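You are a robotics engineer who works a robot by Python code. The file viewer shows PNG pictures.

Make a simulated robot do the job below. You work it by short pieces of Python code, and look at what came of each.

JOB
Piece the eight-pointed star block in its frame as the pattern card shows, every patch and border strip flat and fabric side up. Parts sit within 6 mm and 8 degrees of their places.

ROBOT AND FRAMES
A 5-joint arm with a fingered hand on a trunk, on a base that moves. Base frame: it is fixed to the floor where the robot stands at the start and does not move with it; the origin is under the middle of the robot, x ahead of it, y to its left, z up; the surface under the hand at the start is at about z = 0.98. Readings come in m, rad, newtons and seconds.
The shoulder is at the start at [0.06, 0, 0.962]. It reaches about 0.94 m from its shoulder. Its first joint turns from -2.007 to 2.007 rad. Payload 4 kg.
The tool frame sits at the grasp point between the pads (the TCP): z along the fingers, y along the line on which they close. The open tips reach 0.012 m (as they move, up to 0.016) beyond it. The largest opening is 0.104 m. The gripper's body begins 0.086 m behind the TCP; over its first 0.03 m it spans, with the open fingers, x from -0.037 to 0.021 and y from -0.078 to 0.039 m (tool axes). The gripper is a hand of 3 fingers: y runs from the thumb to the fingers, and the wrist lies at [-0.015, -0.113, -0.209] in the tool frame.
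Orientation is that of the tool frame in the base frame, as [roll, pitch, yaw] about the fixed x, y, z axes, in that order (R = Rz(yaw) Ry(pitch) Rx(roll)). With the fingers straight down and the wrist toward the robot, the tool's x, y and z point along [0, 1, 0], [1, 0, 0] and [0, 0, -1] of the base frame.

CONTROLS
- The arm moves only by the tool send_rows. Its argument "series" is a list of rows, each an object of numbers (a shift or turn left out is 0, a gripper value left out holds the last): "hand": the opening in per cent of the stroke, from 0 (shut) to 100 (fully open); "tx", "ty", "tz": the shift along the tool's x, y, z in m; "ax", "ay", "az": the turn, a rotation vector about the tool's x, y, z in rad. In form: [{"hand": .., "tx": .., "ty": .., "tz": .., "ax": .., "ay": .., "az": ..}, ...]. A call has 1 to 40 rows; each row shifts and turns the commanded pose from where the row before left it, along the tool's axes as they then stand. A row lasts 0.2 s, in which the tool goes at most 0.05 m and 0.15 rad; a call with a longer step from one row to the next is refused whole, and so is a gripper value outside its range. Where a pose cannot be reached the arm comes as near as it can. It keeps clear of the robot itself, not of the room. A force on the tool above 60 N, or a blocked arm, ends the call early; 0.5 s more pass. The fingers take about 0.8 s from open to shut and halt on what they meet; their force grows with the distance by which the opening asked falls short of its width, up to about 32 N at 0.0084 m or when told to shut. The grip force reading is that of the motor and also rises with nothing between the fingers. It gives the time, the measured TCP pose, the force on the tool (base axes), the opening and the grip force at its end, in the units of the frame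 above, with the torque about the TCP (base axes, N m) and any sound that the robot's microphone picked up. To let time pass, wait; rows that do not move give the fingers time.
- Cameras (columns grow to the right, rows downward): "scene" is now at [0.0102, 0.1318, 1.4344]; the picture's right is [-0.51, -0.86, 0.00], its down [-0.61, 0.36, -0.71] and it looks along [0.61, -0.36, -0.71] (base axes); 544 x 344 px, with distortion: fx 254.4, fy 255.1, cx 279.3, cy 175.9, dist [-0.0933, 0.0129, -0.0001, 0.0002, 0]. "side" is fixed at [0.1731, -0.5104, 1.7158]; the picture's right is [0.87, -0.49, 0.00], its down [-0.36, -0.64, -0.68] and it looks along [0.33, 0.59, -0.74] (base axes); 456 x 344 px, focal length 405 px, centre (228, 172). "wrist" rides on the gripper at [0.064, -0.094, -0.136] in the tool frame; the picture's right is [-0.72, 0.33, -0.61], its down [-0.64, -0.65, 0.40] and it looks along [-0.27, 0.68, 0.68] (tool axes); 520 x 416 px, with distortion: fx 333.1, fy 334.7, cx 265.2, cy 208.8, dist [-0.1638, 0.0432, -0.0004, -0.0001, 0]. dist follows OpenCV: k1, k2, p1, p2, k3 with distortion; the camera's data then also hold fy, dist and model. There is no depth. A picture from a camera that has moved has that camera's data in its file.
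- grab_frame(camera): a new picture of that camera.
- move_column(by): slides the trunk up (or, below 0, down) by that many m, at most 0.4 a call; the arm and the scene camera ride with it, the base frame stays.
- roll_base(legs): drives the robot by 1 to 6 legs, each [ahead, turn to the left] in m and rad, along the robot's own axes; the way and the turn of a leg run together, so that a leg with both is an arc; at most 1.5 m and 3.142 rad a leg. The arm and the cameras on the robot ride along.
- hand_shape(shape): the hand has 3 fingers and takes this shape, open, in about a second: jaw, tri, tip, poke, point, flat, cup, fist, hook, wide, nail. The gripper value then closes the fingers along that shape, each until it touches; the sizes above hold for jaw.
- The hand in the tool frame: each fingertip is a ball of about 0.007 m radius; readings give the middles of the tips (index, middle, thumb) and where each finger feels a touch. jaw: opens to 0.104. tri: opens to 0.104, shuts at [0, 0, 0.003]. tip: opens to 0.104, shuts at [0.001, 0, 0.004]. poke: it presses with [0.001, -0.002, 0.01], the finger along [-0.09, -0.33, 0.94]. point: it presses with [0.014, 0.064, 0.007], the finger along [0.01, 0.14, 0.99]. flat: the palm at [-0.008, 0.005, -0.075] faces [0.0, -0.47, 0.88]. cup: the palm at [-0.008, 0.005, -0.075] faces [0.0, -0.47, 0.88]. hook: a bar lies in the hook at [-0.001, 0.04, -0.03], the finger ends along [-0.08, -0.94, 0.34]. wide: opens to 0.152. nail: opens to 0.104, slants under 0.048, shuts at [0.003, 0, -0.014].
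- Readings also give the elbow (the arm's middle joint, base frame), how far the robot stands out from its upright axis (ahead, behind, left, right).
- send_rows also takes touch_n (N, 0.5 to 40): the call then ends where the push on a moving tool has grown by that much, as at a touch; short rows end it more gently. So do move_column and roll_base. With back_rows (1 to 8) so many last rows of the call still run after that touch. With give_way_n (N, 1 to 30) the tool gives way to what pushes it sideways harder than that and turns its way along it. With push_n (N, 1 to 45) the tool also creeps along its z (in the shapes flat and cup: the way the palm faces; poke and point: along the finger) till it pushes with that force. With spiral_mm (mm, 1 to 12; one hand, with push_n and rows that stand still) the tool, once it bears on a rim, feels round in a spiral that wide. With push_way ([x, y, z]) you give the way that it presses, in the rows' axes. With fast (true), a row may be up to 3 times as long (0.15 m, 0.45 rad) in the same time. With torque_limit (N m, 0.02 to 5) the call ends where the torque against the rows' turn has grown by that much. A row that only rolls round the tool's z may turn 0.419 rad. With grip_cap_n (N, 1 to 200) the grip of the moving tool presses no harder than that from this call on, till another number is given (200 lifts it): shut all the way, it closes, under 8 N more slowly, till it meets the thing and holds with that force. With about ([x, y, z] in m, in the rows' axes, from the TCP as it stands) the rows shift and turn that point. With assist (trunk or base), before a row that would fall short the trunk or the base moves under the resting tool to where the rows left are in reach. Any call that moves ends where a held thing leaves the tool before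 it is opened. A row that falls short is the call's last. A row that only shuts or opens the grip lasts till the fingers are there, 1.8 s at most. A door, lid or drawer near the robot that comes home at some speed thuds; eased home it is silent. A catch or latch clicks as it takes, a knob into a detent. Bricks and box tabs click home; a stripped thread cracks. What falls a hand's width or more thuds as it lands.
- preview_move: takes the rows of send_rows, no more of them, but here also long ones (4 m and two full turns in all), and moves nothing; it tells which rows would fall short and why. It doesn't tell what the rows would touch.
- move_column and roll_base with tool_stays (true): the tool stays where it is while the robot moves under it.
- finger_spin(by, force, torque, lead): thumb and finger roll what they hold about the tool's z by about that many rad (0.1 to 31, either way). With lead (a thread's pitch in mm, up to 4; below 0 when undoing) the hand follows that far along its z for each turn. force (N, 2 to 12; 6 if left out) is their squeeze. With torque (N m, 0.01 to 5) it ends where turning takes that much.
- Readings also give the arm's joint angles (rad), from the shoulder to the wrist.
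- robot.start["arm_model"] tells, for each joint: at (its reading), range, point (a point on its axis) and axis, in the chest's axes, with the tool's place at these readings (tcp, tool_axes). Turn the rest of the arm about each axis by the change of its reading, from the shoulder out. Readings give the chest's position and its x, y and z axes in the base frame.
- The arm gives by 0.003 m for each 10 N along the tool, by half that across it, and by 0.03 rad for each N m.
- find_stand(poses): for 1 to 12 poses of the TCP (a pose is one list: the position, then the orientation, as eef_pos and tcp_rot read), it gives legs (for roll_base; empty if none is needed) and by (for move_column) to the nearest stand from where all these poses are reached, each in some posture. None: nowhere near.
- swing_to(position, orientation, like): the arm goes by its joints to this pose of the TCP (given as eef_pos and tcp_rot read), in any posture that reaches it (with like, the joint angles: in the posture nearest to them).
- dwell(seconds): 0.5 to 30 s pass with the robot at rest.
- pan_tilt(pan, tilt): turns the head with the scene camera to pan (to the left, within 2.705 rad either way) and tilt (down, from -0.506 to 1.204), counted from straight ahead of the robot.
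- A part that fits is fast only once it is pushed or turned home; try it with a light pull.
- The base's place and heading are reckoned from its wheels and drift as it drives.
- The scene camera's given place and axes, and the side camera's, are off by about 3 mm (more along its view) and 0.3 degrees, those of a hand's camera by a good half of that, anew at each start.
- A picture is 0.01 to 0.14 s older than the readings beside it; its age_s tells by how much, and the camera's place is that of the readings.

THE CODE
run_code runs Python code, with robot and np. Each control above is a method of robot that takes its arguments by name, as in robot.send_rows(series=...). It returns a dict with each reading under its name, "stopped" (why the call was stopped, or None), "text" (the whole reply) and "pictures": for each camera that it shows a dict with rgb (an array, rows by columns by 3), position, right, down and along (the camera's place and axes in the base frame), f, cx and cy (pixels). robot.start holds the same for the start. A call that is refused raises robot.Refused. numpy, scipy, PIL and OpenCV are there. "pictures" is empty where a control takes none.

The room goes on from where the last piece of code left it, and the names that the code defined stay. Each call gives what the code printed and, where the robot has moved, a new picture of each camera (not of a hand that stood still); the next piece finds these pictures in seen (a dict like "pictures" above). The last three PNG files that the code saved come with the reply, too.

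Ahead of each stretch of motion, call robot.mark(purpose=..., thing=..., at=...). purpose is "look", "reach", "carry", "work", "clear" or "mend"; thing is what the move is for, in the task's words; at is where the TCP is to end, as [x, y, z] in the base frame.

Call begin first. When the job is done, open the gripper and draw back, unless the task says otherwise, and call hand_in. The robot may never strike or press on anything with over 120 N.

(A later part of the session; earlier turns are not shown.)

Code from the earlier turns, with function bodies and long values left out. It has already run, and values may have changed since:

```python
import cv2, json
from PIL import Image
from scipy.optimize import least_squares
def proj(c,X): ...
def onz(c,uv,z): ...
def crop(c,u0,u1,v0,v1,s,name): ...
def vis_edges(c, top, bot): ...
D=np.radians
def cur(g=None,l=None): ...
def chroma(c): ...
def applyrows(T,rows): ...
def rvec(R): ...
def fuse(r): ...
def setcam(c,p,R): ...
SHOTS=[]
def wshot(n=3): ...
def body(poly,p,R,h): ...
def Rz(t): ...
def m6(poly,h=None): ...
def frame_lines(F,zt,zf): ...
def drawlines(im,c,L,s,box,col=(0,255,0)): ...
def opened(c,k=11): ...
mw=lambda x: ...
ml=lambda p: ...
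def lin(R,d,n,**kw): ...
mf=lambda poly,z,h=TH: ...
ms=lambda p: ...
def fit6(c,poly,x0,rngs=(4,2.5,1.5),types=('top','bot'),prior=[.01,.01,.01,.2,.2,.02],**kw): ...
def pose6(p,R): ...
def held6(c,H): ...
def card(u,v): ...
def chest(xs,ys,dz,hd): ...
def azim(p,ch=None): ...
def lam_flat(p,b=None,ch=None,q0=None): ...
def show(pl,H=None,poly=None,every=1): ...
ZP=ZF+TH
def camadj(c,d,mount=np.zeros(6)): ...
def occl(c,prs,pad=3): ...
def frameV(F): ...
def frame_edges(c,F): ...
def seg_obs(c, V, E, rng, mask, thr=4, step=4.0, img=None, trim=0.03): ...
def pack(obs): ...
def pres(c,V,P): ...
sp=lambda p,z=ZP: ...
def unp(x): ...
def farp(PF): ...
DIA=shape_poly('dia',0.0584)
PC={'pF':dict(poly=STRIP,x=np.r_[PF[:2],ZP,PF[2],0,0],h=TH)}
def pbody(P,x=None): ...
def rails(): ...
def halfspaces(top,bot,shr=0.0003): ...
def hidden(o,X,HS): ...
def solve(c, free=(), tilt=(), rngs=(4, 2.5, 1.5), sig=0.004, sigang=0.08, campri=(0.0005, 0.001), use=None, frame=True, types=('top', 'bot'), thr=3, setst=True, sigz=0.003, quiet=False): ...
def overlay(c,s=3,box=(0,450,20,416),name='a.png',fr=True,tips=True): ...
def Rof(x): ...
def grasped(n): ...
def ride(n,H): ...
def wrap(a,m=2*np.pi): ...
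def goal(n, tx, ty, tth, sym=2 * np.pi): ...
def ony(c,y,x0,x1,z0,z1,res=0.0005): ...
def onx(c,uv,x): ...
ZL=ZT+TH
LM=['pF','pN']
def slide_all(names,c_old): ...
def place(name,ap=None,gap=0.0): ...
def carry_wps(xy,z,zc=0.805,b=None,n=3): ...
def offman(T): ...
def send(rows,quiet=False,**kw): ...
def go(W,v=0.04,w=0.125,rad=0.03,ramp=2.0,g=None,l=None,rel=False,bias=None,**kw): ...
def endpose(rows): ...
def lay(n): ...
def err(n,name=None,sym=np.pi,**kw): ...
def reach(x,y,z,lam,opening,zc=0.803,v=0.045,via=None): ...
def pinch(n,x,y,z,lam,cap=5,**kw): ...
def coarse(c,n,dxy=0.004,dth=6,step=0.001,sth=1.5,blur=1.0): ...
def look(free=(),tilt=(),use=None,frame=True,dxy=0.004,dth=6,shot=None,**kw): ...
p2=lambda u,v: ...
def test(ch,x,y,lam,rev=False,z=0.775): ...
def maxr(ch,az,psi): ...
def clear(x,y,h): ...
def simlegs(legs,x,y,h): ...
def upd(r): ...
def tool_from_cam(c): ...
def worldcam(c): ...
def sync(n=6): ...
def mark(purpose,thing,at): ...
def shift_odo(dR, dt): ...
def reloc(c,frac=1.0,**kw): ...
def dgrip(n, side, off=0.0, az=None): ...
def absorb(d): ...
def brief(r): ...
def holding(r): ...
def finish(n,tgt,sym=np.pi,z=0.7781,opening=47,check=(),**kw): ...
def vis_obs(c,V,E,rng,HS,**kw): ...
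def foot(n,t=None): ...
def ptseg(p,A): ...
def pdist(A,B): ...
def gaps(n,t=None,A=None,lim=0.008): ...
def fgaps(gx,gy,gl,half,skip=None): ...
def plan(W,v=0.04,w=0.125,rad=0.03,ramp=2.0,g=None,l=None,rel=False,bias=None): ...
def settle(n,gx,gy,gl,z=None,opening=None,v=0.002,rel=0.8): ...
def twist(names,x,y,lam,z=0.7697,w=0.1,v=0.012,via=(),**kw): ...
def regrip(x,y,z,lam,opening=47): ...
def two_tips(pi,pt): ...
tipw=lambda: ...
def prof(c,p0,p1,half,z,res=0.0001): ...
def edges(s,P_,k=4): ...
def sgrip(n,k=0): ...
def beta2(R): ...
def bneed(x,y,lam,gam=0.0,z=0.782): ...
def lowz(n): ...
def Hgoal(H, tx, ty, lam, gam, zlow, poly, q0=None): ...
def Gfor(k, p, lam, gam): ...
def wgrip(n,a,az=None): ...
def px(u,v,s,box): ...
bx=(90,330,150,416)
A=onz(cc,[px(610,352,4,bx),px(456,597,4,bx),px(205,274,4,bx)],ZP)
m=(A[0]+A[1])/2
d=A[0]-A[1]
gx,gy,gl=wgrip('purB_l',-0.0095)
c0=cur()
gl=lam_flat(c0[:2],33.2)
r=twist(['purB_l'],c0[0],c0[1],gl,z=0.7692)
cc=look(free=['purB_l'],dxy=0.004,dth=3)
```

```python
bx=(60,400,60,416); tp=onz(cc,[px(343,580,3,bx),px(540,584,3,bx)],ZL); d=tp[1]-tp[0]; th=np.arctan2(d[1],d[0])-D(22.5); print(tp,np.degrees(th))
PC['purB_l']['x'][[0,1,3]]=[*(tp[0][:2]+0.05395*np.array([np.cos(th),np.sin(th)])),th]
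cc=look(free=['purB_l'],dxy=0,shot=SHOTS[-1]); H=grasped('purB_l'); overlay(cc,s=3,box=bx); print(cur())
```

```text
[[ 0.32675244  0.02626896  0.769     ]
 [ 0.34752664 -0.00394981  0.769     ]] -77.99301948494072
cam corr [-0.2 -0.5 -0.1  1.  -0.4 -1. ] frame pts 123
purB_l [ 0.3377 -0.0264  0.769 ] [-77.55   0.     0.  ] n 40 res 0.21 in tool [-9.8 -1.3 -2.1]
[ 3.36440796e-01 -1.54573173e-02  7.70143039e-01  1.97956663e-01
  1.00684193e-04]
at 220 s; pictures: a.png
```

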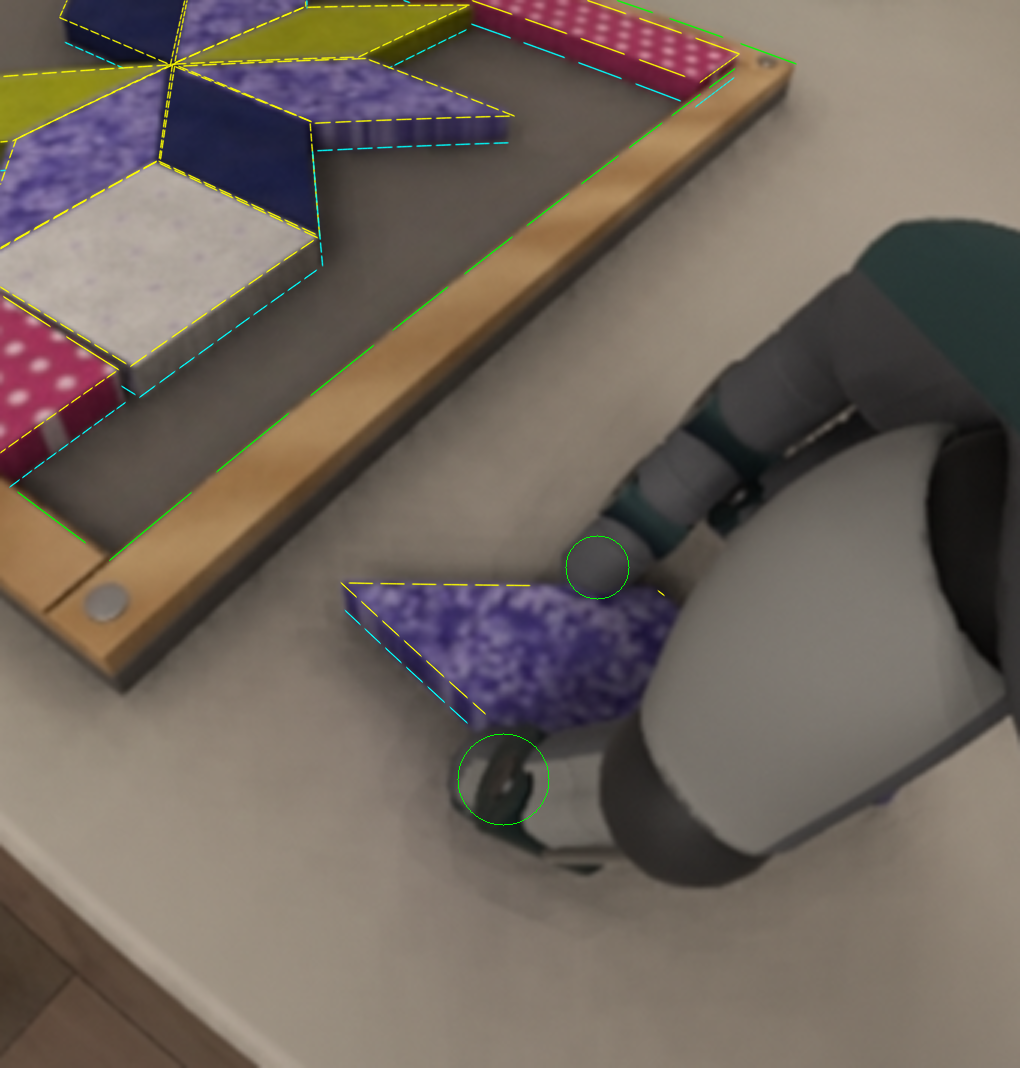

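```python
t1=place('D5',gap=0.010); gx,gy,gl=goal('purB_l',*t1,sym=np.pi); c0=cur(); print(gx,gy,np.degrees(gl),np.degrees(lam_flat([gx,gy])))
mark('carry','last purple diamond',[gx+0.004,gy-0.009,0.778])
W=carry_wps((gx,gy),0.7915,zc=0.803,n=3); W[-1]=(*W[-1][:3],gl); W[-2]=(*W[-2][:3],gl)
r=go(W,v=0.04,rad=0.010); PC['D5']=PC.pop('purB_l'); ride('D5',H)
cc=look(tilt=['D5'],sigz=0.0005,dxy=0.002,dth=3); overlay(cc,box=(0,450,0,416)); print(gaps('D5')); print(pbody(PC['D5'])[1].round(4))
```

```text
0.41051908207637505 0.2656781601972654 21.259070149486337 22.808953819096356
t=222.3 stop=None G=[0.4111 0.2672 0.7909] lam=21.39 gam=0.09 beta=35.2 F=[0.1, -0.4, 1.0] gap=0.0295 gf=5.0 idx=[-0.0001  0.0205  0.0038] th=[-0.0003 -0.0264  0.0032] chestz=1.21
    {'touch': [[-0.001, 0.0156, 0.0029], None, [-0.0023, -0.0205, 0.0018]]}
    cmd-act [-0.3 -0.4  1. ] [ 2.7  2.7 -2.2]
coarse D5 [0. 2.] -3.0 3.67
cam corr [ 0.1 -0.6  0.3  0.2  0.5 -0.6] frame pts 103
D5 [0.4132 0.2579 0.7894] [-72.58   2.77   2.91] n 43 res 0.2 in tool [-8.2 -1.7 -0.6]
{'D4': 4.7, 'D6': 1.8}
[[0.4288 0.207  0.7771]
 [0.434  0.2651 0.7797]
 [0.3967 0.3098 0.7837]
 [0.3914 0.2516 0.7812]]
at 222 s; pictures: scene, wrist, side, a.png
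```

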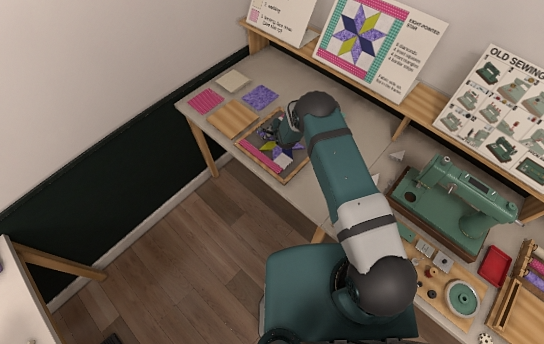

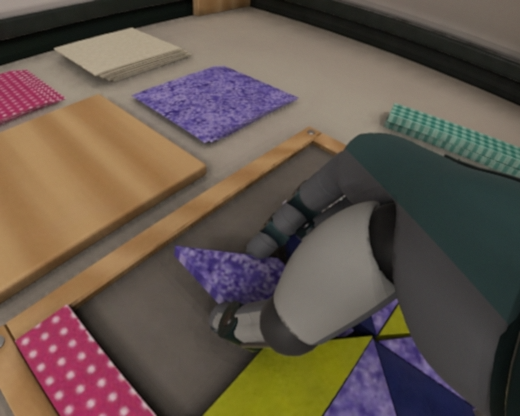

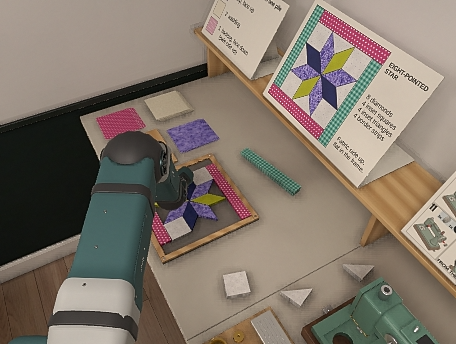

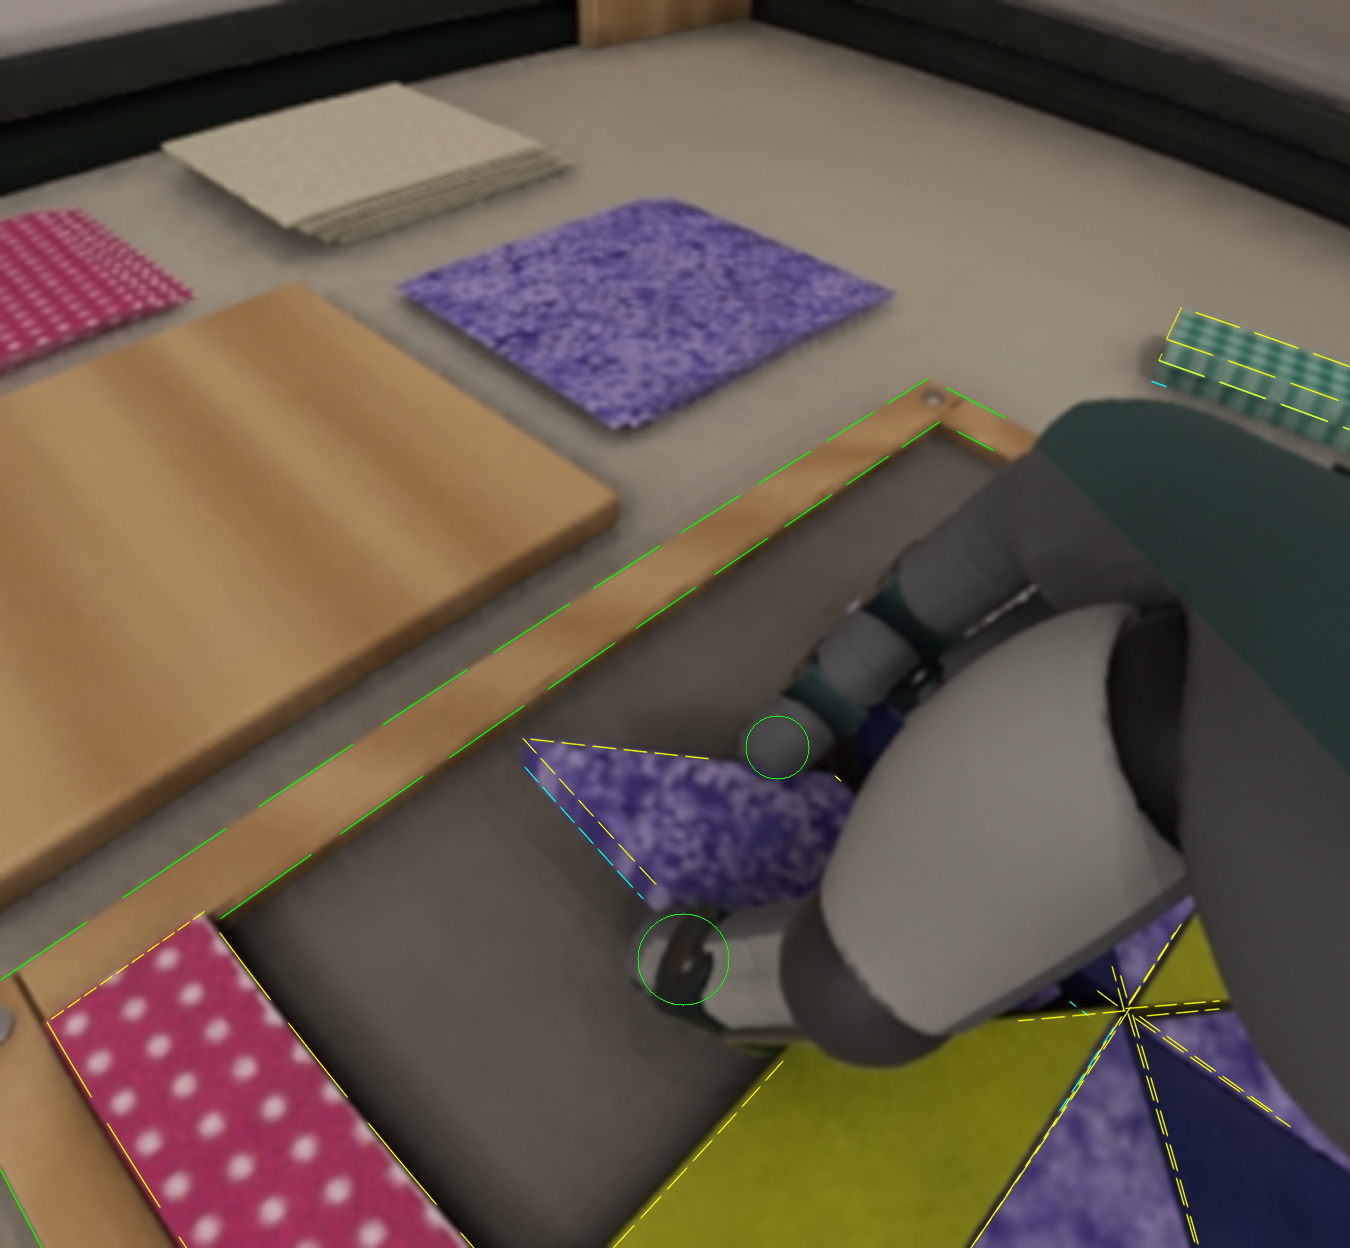

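```python
c=wshot(8); cc=solve(c,use=LM,rngs=(2.5,1.5),thr=2)
bx=(320,400,310,380); im=crop(c,*bx,12,None) if False else cv2.resize(np.clip(c['rgb'][bx[2]:bx[3],bx[0]:bx[1]].astype(float)*1.8,0,255).astype(np.uint8),None,fx=12,fy=12,interpolation=cv2.INTER_CUBIC)
top,bot=pbody(PC['D5'])
for X,col in((top[0],(255,255,0)),(bot[0],(0,255,255))):
    u=(proj(cc,X)[0]-[bx[0],bx[2]]+.5)*12-.5; cv2.circle(im,tuple(int(v) for v in u),5,col,2); print(u)
Image.fromarray(im).save('a.png')
a=SHOTS[-3]; print(len(SHOTS))
crop(SHOTS[-3],*bx,12,'b.png')
```

```text
cam corr [ 0.  -0.2  0.2  0.   0.4 -0.2] frame pts 103
[432.15790549 223.20766468]
[360.15383133 310.73376105]
84
at 222 s; pictures: a.png, b.png
```

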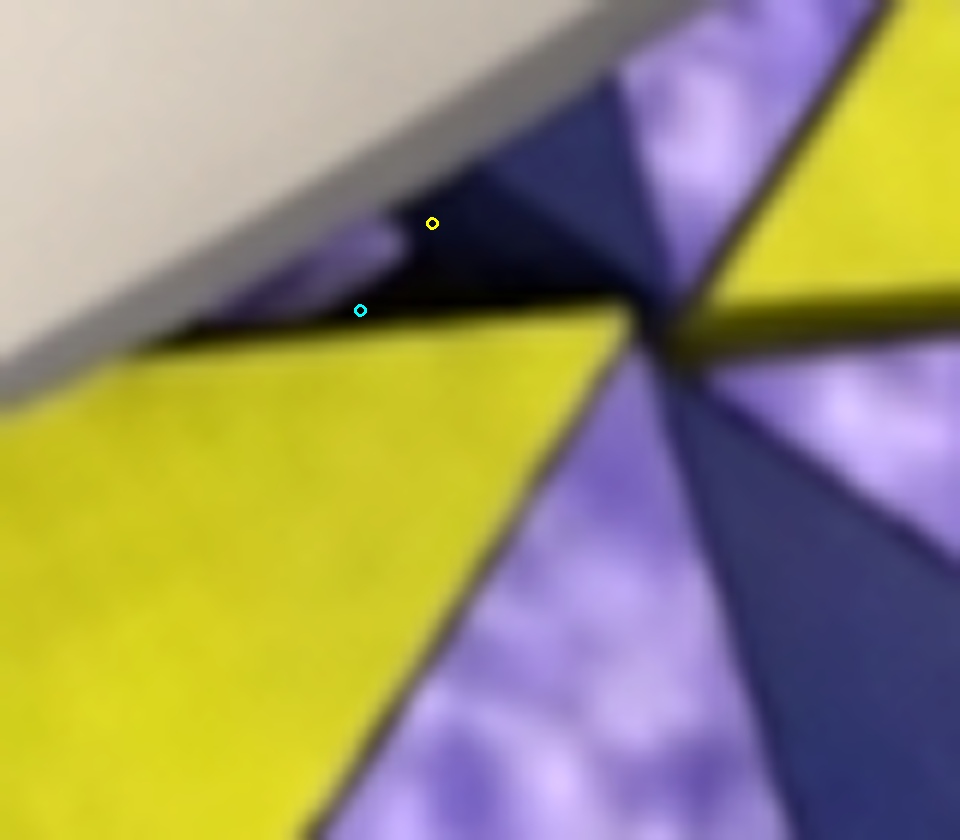

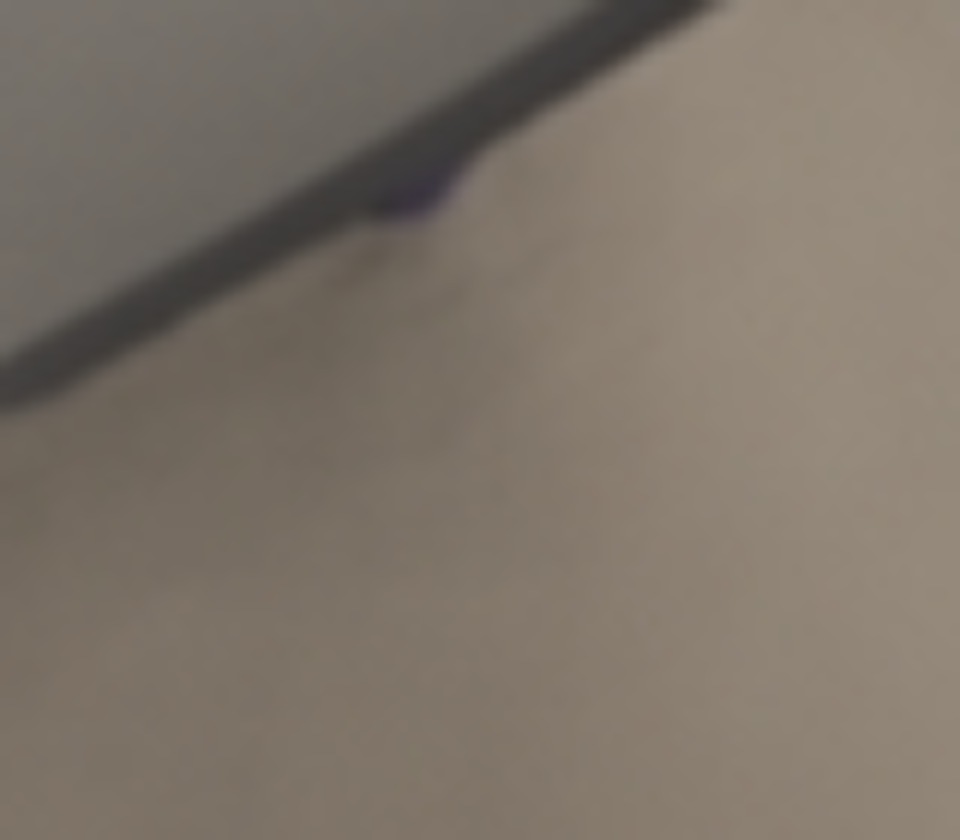

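```python
def refit(cc,n,pts,sigz=0.0007,rng=2.0):
    P=PC[n]; x0=P['x'].copy(); HS=[halfspaces(*pbody(PC[m_])) for m_ in PC if m_!=n]
    for it in range(2):
        B=pbody(P); E=vis_edges(cc,*B); OB=pack(vis_obs(cc,np.vstack(B),E,rng,HS,thr=2,step=2.5,trim=0.06))
        def f(x):
            V=np.vstack(pbody(P,x)); r_=pres(cc,V,OB); r_=np.sign(r_)*np.sqrt(np.log1p((r_/0.5)**2))*0.5
            return np.r_[r_/0.6,np.concatenate([(proj(cc,V[i])[0]-uv)/0.4 for i,uv in pts]),(x-x0)/[0.004,0.004,sigz,0.1,0.06,0.06]]
        P['x']=least_squares(f,P['x'],x_scale=[1e-3]*3+[0.02]*3).x
    print(n,P['x'][:3].round(4),np.degrees(P['x'][3:]).round(2),[(proj(cc,np.vstack(pbody(P))[i])[0]-uv).round(1) for i,uv in pts])
refit(cc,'D5',[(0,px(416,238,12,bx))]); print(gaps('D5')); print(pbody(PC['D5'])[1].round(4))
H=grasped('D5'); t1=place('D5',gap=0.011)
for la in(24,25,26):
    g,bot=Hgoal(H,t1[0],t1[1],D(la),0,0.7683,DIA); print(la,g.round(4),bot.round(4).tolist(),gaps('D5',A=bot[:,:2]))
```

```text
D5 [0.4137 0.2573 0.7884] [-70.9    6.18   4.76] [array([ 0.3, -0.1])]
{'D4': 4.0, 'D6': 3.1}
[[0.4303 0.2076 0.7726]
 [0.4341 0.2656 0.7786]
 [0.3956 0.3089 0.7865]
 [0.3919 0.2509 0.7805]]
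24 [0.4108 0.2648 0.7832] [[0.4331, 0.206, 0.7683], [0.434, 0.2643, 0.7709], [0.3935, 0.3061, 0.7754], [0.3925, 0.2477, 0.7728]] {'D4': 4.3, 'D6': 4.1}
25 [0.4106 0.2649 0.7819] [[0.434, 0.2063, 0.7683], [0.4339, 0.2646, 0.7698], [0.3926, 0.3058, 0.7731], [0.3927, 0.2474, 0.7716]] {'D4': 3.5, 'D6': 4.9}
26 [0.4103 0.2651 0.7806] [[0.4349, 0.2066, 0.7683], [0.4337, 0.265, 0.7687], [0.3917, 0.3054, 0.7709], [0.3928, 0.2471, 0.7705]] {'D4': 2.6, 'D6': 5.5}
at 222 s; pictures: none, as the robot has not moved
```

```python
c0=cur(); u=np.array([np.cos(D(-67.6)),np.sin(D(-67.6))])
g=np.array([0.4106,0.2652]); g2=g+0.004*u
r=go([(g[0],g[1],0.786,D(24.6)),(g[0],g[1],0.7783,D(24.6)),(g2[0],g2[1],0.7783,D(24.6))],v=0.005,w=0.04,rad=0.002,ramp=1,rel=1.0)
slide_all(['D5'],c0); lay('D5')
cc=look(free=['D5'],dxy=0.003,dth=3); overlay(cc,s=3,box=(100,440,150,416)); err('D5'); print(gaps('D5'))
```

```text
t=223.7 stop=None G=[0.4121 0.2607 0.7778] lam=24.43 gam=-0.02 beta=30.7 F=[-0.5, -0.7, -0.2] gap=0.0296 gf=5.1 idx=[-0.0001  0.0205  0.0038] th=[ 0.0014 -0.0259  0.0027] chestz=1.21
    {'touch': [[-0.0021, 0.0163, 0.0032], None, [-0.0017, -0.0207, 0.0027]]}
    cmd-act [-0.5  1.2  0.9] [1.  0.7 1.5]
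coarse D5 [ 1. -2.] 3.0 4.06
cam corr [ 0.4 -0.3 -0.   0.2  0.6 -0.7] frame pts 100
D5 [0.416  0.2497 0.777 ] [-65.2   0.    0. ] n 40 res 0.16 in tool [-10.1  -1.7  -2. ]
D5 error mm [-1.5  3.8] deg 2.44
{'D4': -1.2, 'D8': 5.4, 'D3': 3.5, 'D7': 5.1, 'D2': 4.5, 'D6': 2.6, 'D1': 7.3}
at 224 s; pictures: scene, wrist, side, a.png
```

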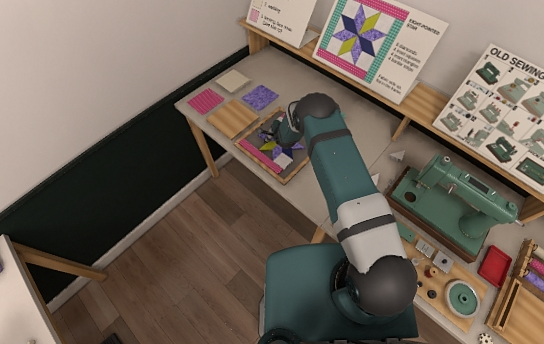

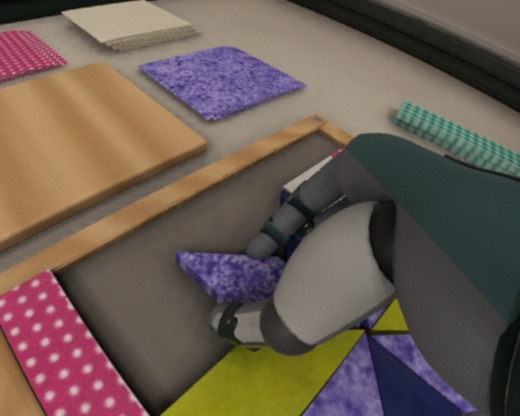

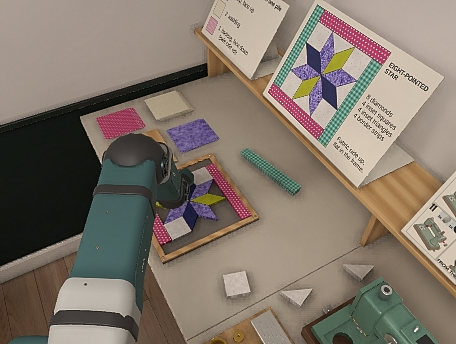

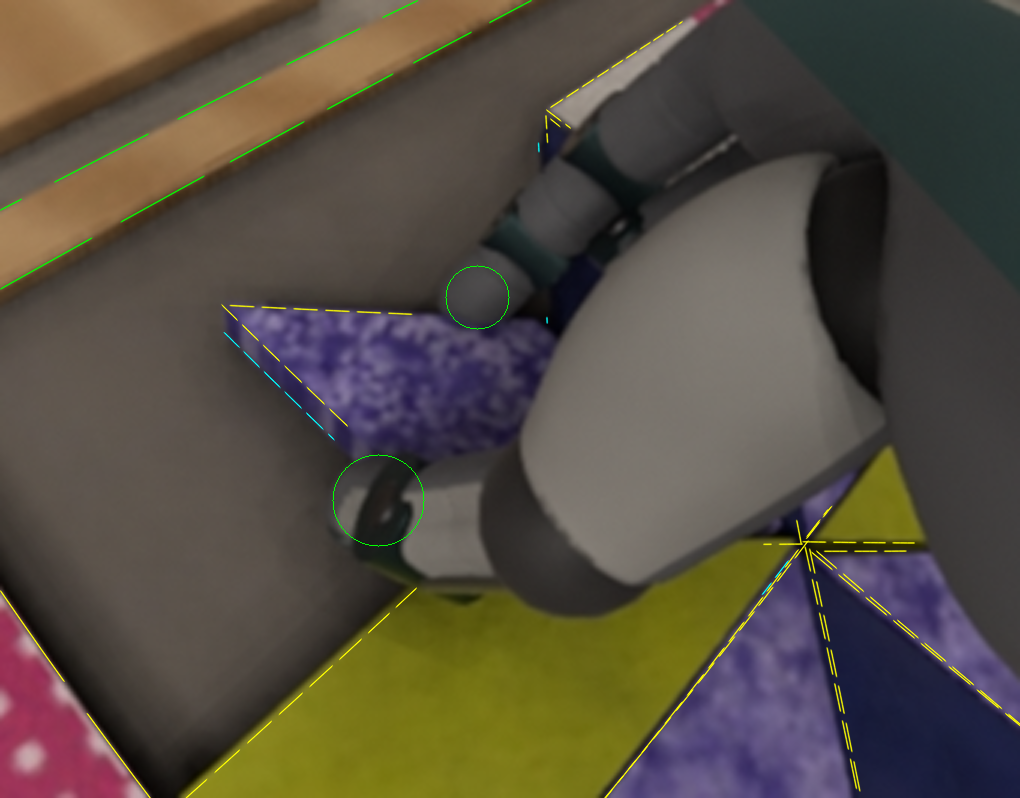

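```python
top,bot=pbody(PC['D5']); print(((proj(cc,top[0])[0]-[100,150]+.5)*3-.5).round(0))
tx,ty,tt=place('D5'); c0=cur()
gx,gy,gl=goal('D5',tx-0.0004,ty+0.0003,tt+D(0.3),sym=np.pi); print(gx,gy,np.degrees(gl),fgaps(gx,gy,gl,0.022))
r=go([(c0[0]+0.0002,c0[1]-0.0005,0.7780,gl),(gx,gy,0.7780,gl)],v=0.003,w=0.03,rad=0.0005,ramp=1,rel=1.0)
slide_all(['D5'],c0); lay('D5')
cc=look(free=['D5'],dxy=0.002,dth=3); overlay(cc,s=3,box=(100,440,150,416)); err('D5'); print(gaps('D5'))
```

```text
[784. 521.]
0.41400111674642626 0.25707440471562504 22.250355948828695 {'idx-D4': 3.5, 'th-D6': 2.8}
t=225.0 stop=None G=[0.4143 0.2581 0.7787] lam=22.19 gam=0.02 beta=33.3 F=[1.0, -0.3, -0.3] gap=0.0272 gf=5.5 idx=[-0.0001  0.0208  0.0051] th=[ 0.0015 -0.0251  0.0035] chestz=1.21
    {'touch': [[-0.002, 0.0178, 0.0041], None, [-0.0004, -0.019, 0.0022]]}
    cmd-act [-1.1  0.5  0.2] [-1.4 -0.5  3.3]
coarse D5 [1. 1.] 0.0 3.91
cam corr [ 0.4 -0.5 -0.3  0.   0.8 -0.6] frame pts 102
D5 [0.4186 0.2475 0.777 ] [-67.72   0.     0.  ] n 39 res 0.18 in tool [-9.8 -0.5 -1.8]
D5 error mm [1.1 1.7] deg -0.08
{'D4': -1.8, 'D8': 2.8, 'D3': 0.9, 'D7': 2.0, 'D2': 1.4, 'D6': 2.3, 'D1': 4.3}
at 225 s; pictures: scene, wrist, side, a.png
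```

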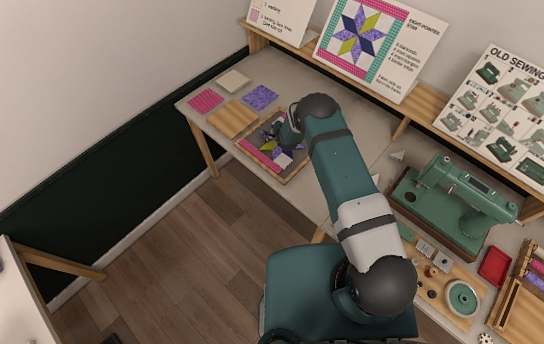

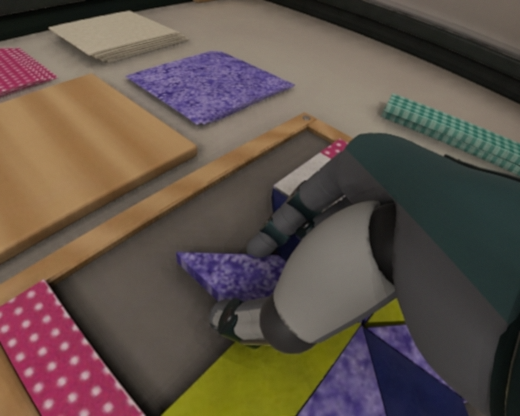

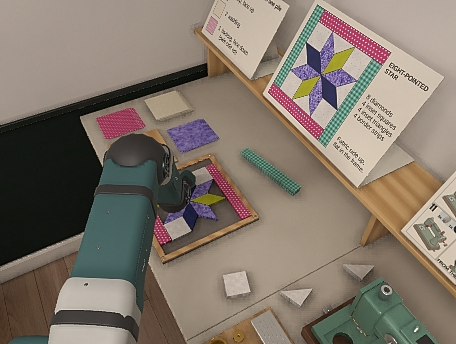

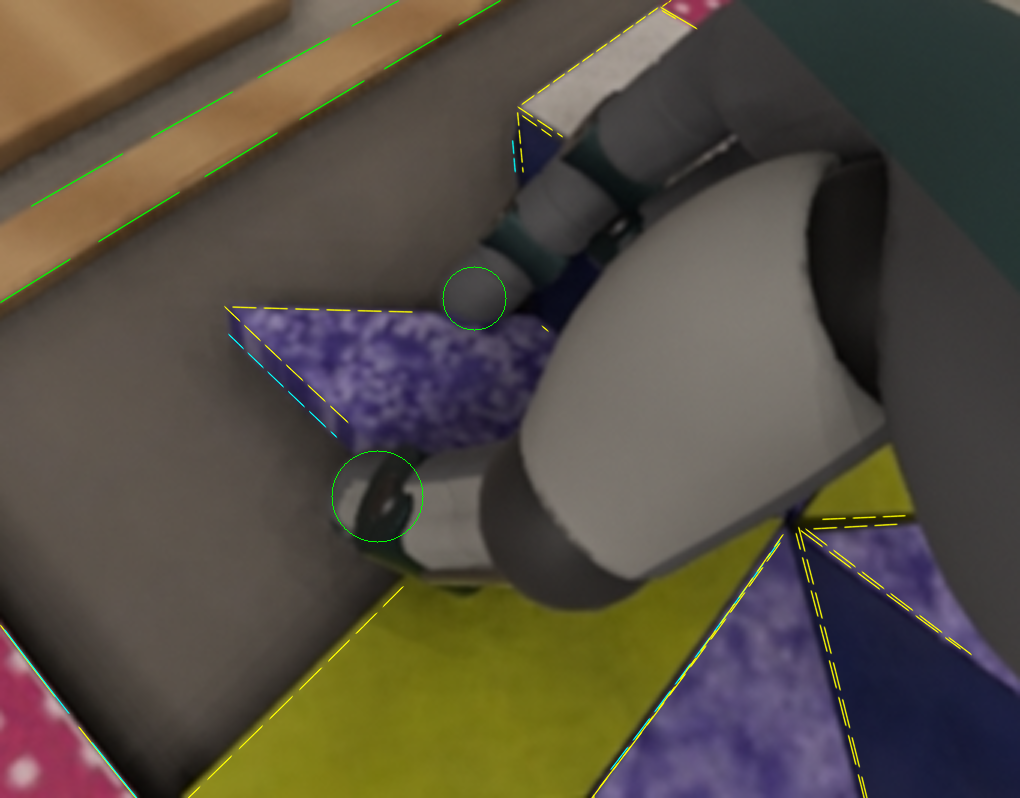

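```python
c0=cur(); r=settle('D5',c0[0]-0.0002,c0[1]-0.0008,c0[3],z=0.7779,opening=37,rel=1.0)
PC['D5']['x'][[0,1,3]]=[0.4172,0.2462,D(-67.6)]
cc=look(free=['D5'],dxy=0.002,dth=3); overlay(cc,s=3,box=(100,440,150,416)); err('D5'); print(gaps('D5')); LM.append('D5')
```

```text
t=226.3 stop=None G=[0.4128 0.2566 0.7779] lam=22.22 gam=0.00 beta=33.3 F=[0.8, -0.7, 0.4] gap=0.0355 gf=0.2 idx=[0.0005 0.0264 0.0058] th=[ 0.0004 -0.0299  0.003 ] chestz=1.21
    {'mean force': [0.34, -0.05, -0.1], 'touch': [[-0.0055, 0.0279, 0.0118], None, None]}
    cmd-act [0.2 1.2 0.5] [-2.8 -1.7  2.8]
coarse D5 [-1. -1.] 0.0 3.95
cam corr [ 0.7  0.   0.4  0.   0.6 -0.4] frame pts 102
D5 [0.4173 0.2454 0.777 ] [-67.54   0.     0.  ] n 43 res 0.12 in tool [-10.6  -1.1  -2.4]
D5 error mm [-0.2 -0.5] deg 0.09
{'D4': -0.6, 'D8': 0.5, 'D3': 1.0, 'D7': -0.1, 'D2': -0.1, 'D6': -0.0, 'D1': 2.1}
at 226 s; pictures: scene, wrist, side, a.png
```

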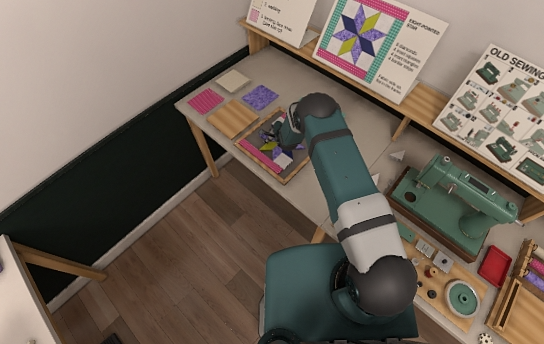

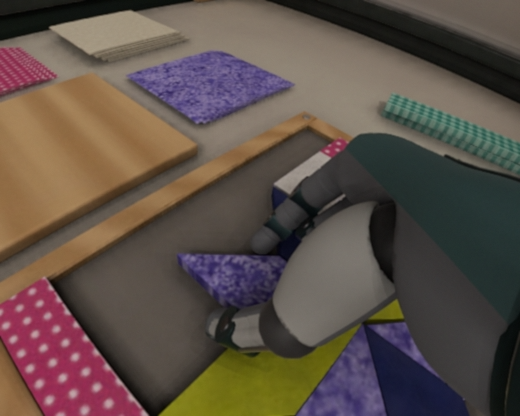

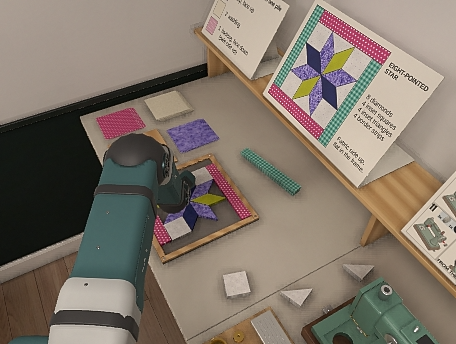

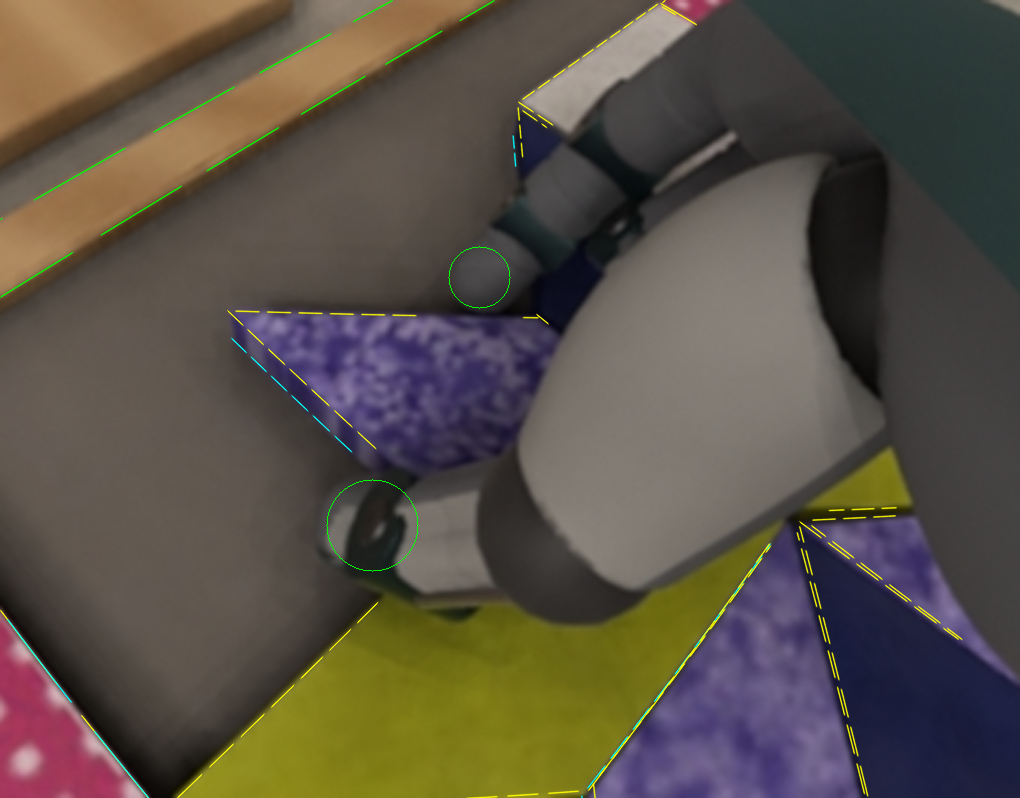

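```python
gx,gy,gl=sgrip('sqA_t',1); c0=cur(); print(np.degrees(gl))
mark('reach','third white square',[gx,gy,0.778])
W=[(c0[0],c0[1],0.804,c0[3]),(gx,gy,0.806,gl,71),(gx,gy,0.791,gl)]
r=go(W,v=0.045,rad=0.015)
cc=look(free=['sqA_t'],dxy=0.004,dth=4.5); overlay(cc,s=3,box=(0,450,0,416))
```

```text
72.13667761877147
t=229.8 stop=None G=[ 0.4274 -0.1028  0.792 ] lam=72.16 gam=0.04 beta=-31.6 F=[-0.4, -0.1, -0.5] gap=0.0724 gf=0.0 idx=[-0.0001  0.0433  0.0039] th=[-0.0002 -0.0459  0.0026] chestz=1.21
    cmd-act [-0.3  0.1 -0.6] [ 0.4  3.4 -0.4]
coarse sqA_t [1. 2.] 1.5 2.37
cam corr [ 0.3  0.6 -0.5  0.6  0.8 -0.3] frame pts 52
sqA_t [ 0.4278 -0.102   0.778 ] [-17.38   0.     0.  ] n 97 res 0.23 in tool [ 7.  -0.2 14.5]
at 230 s; pictures: scene, wrist, side, a.png
```

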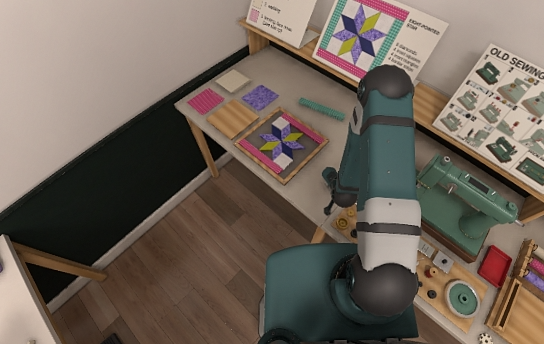

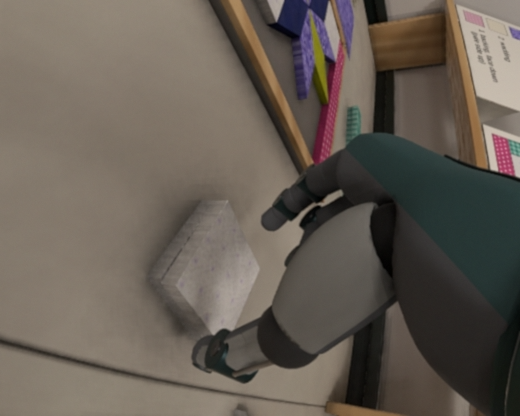

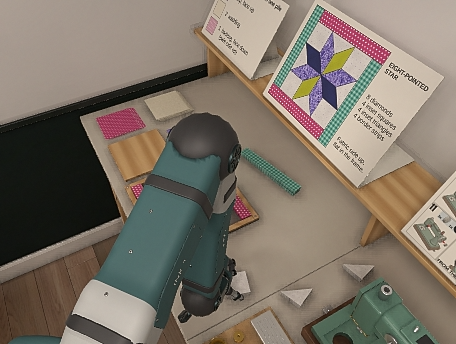

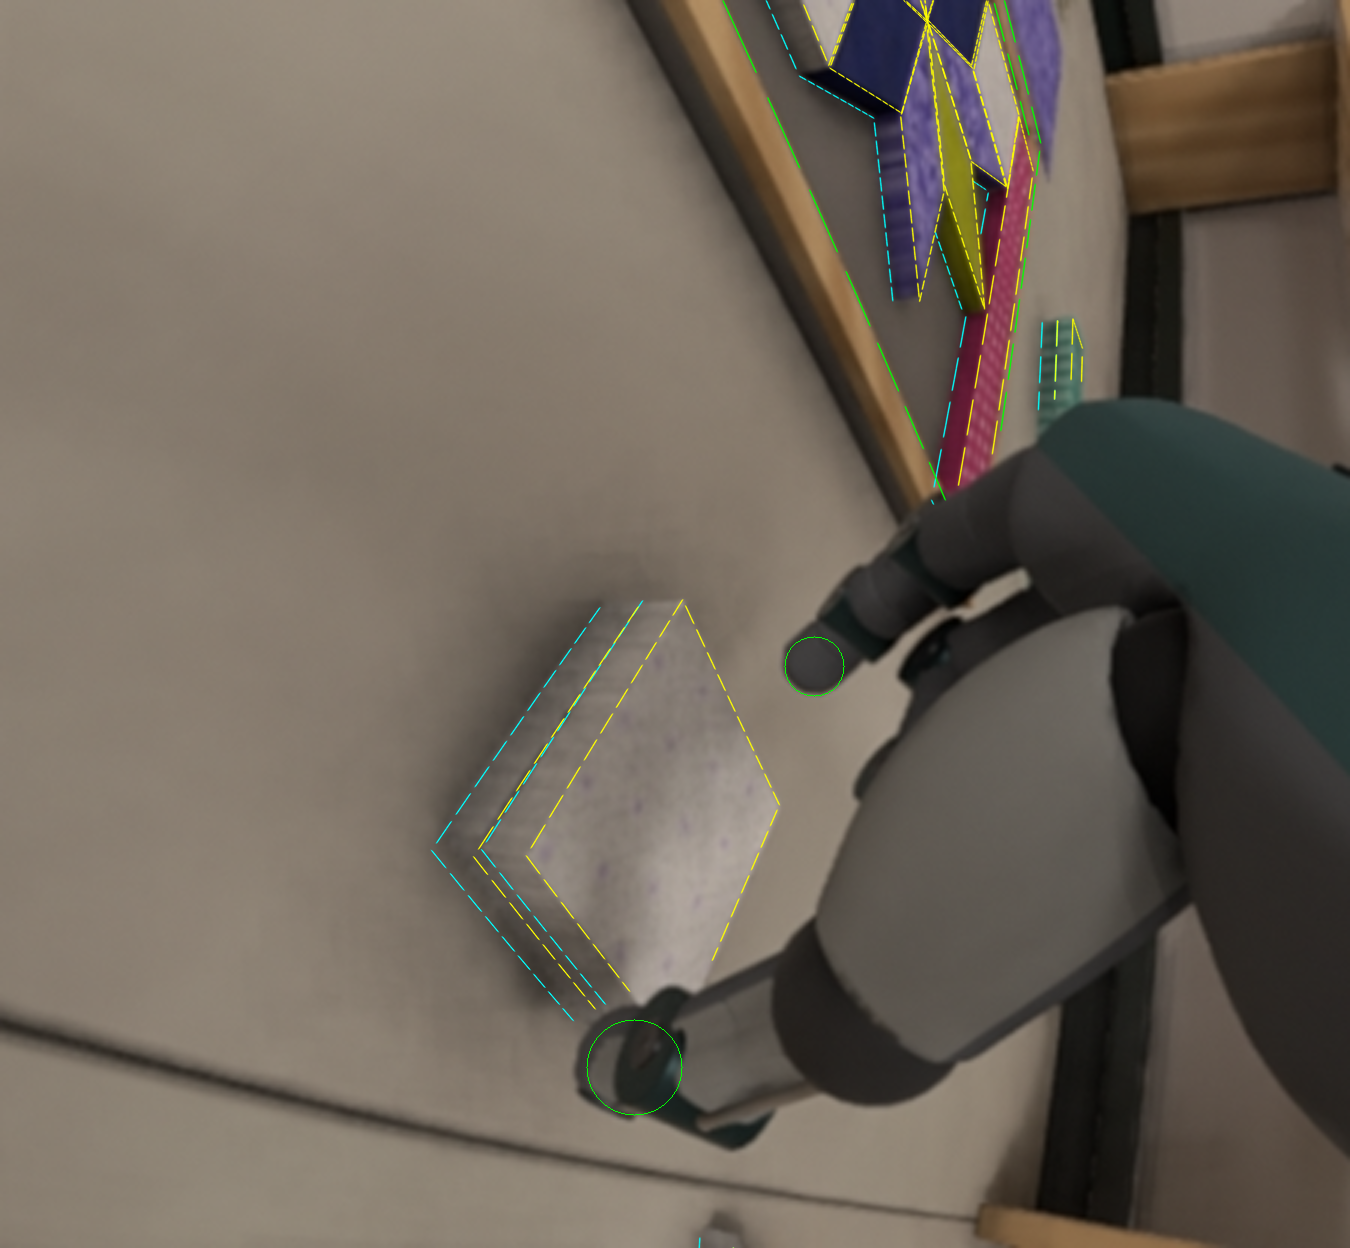

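```python
PC['sqA_l']['x'][[0,1,3]]=PC['sqA_t']['x'][[0,1,3]]
gx,gy,gl=sgrip('sqA_t',1)
r=pinch('sqA_t',gx,gy,0.7774,gl); assert holding(r)
cc=look(free=['sqA_t'],dxy=0.001,dth=1.5)
p=place('sFR'); b=bneed(p[0]+0.001,p[1]-0.004,D(89.8),D(6.5)); c0=cur(); gl=lam_flat(c0[:2],b); print(b,np.degrees(gl))
mark('work','third white square',[c0[0],c0[1],c0[2]])
r=twist(['sqA_t'],c0[0],c0[1],gl,z=c0[2])
cc=look(free=['sqA_t'],dxy=0.001,dth=1.5); H=grasped('sqA_t'); overlay(cc,s=3,box=(60,400,60,416))
```

```text
t=231.9 stop=None G=[ 0.428  -0.1032  0.7784] lam=72.67 gam=-0.18 beta=-32.0 F=[-0.9, -0.2, 0.7] gap=0.0549 gf=5.4 idx=[-0.001   0.0323  0.0039] th=[-0.0003 -0.0363  0.003 ] chestz=1.21
    {'touch': [[-0.0003, 0.0279, 0.0042], None, [0.0003, -0.0294, 0.0024]]}
    cmd-act [-0.4  1.6 -0.8] [ 3.6  2.8 -0.9]
coarse sqA_t [ 1. -1.] -1.5 1.89
cam corr [ 0.1  0.4 -0.3 -1.3  0.7 -0.2] frame pts 33
sqA_t [ 0.4297 -0.1026  0.778 ] [-17.51   0.     0.  ] n 53 res 0.24 in tool [-1.2  0.3  3.8]
-44.51115635870478 81.50648179640832
t=233.5 stop=None G=[ 0.4286 -0.103   0.7794] lam=81.36 gam=0.03 beta=-44.4 F=[0.1, 0.4, 1.3] gap=0.0545 gf=5.0 idx=[-0.001   0.0323  0.0039] th=[-0.0003 -0.0363  0.003 ] chestz=1.21
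    {'touch': [[-0.0004, 0.0283, 0.0044], None, [0.0001, -0.0302, 0.0031]]}
    cmd-act [-0.6  1.4 -1.4] [ 1.8 -0.1  2.1]
coarse sqA_t [1. 1.] -1.5 1.57
cam corr [ 0.1  0.3 -0.2 -0.8  0.3 -0.2] frame pts 39
sqA_t [ 0.4315 -0.1022  0.778 ] [-12.48   0.     0.  ] n 52 res 0.47 in tool [-1.1  0.5  5.7]
at 234 s; pictures: scene, wrist, side, a.png
```

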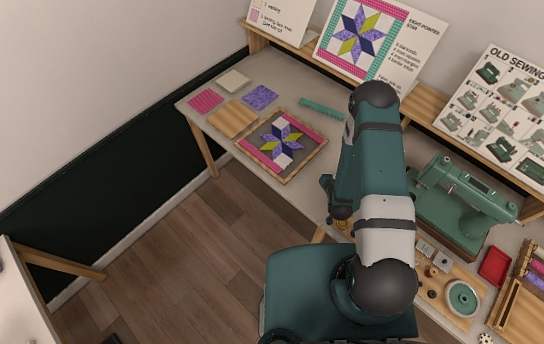

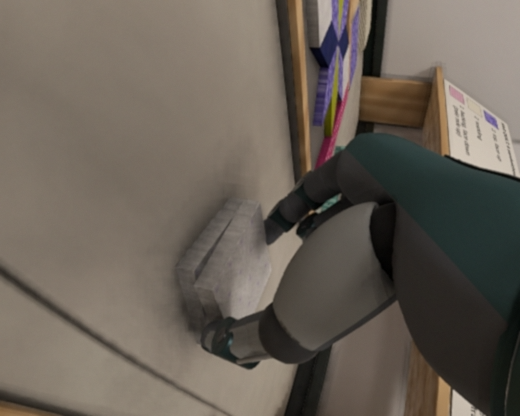

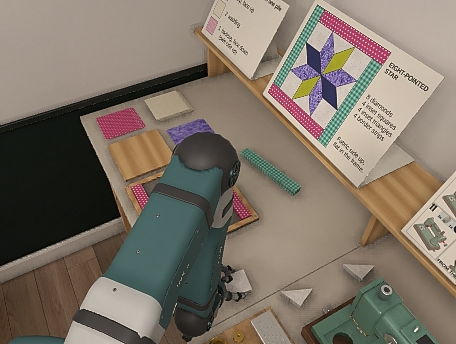

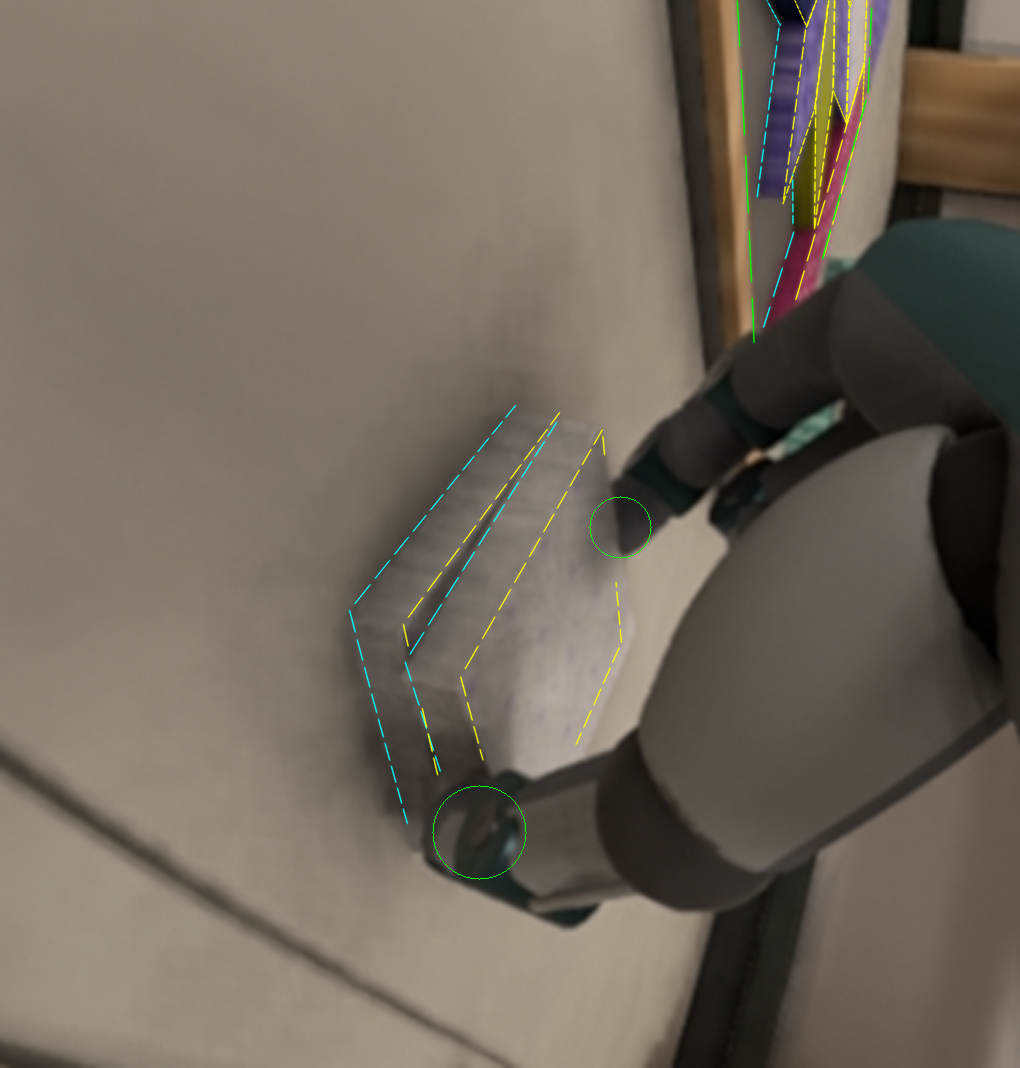

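```python
bx=(60,400,60,416); c0=cur(); PC['sqA_t']['types']=('top','bot')
PC['sqA_t']['x'][:]=[c0[0]+0.0005,c0[1]+0.0005,0.779,D(-8.7),0,D(-2)]
V=np.vstack(pbody(PC['sqA_t'])); print(((proj(cc,V)-[60,60]+.5)*3-.5).round(0))
crop(SHOTS[-1],170,290,180,330,8,'b.png')
```

```text
[[631. 627.]
 [596. 420.]
 [451. 688.]
 [527. 874.]
 [593. 619.]
 [550. 413.]
 [396. 674.]
 [483. 860.]]
at 234 s; pictures: b.png
```

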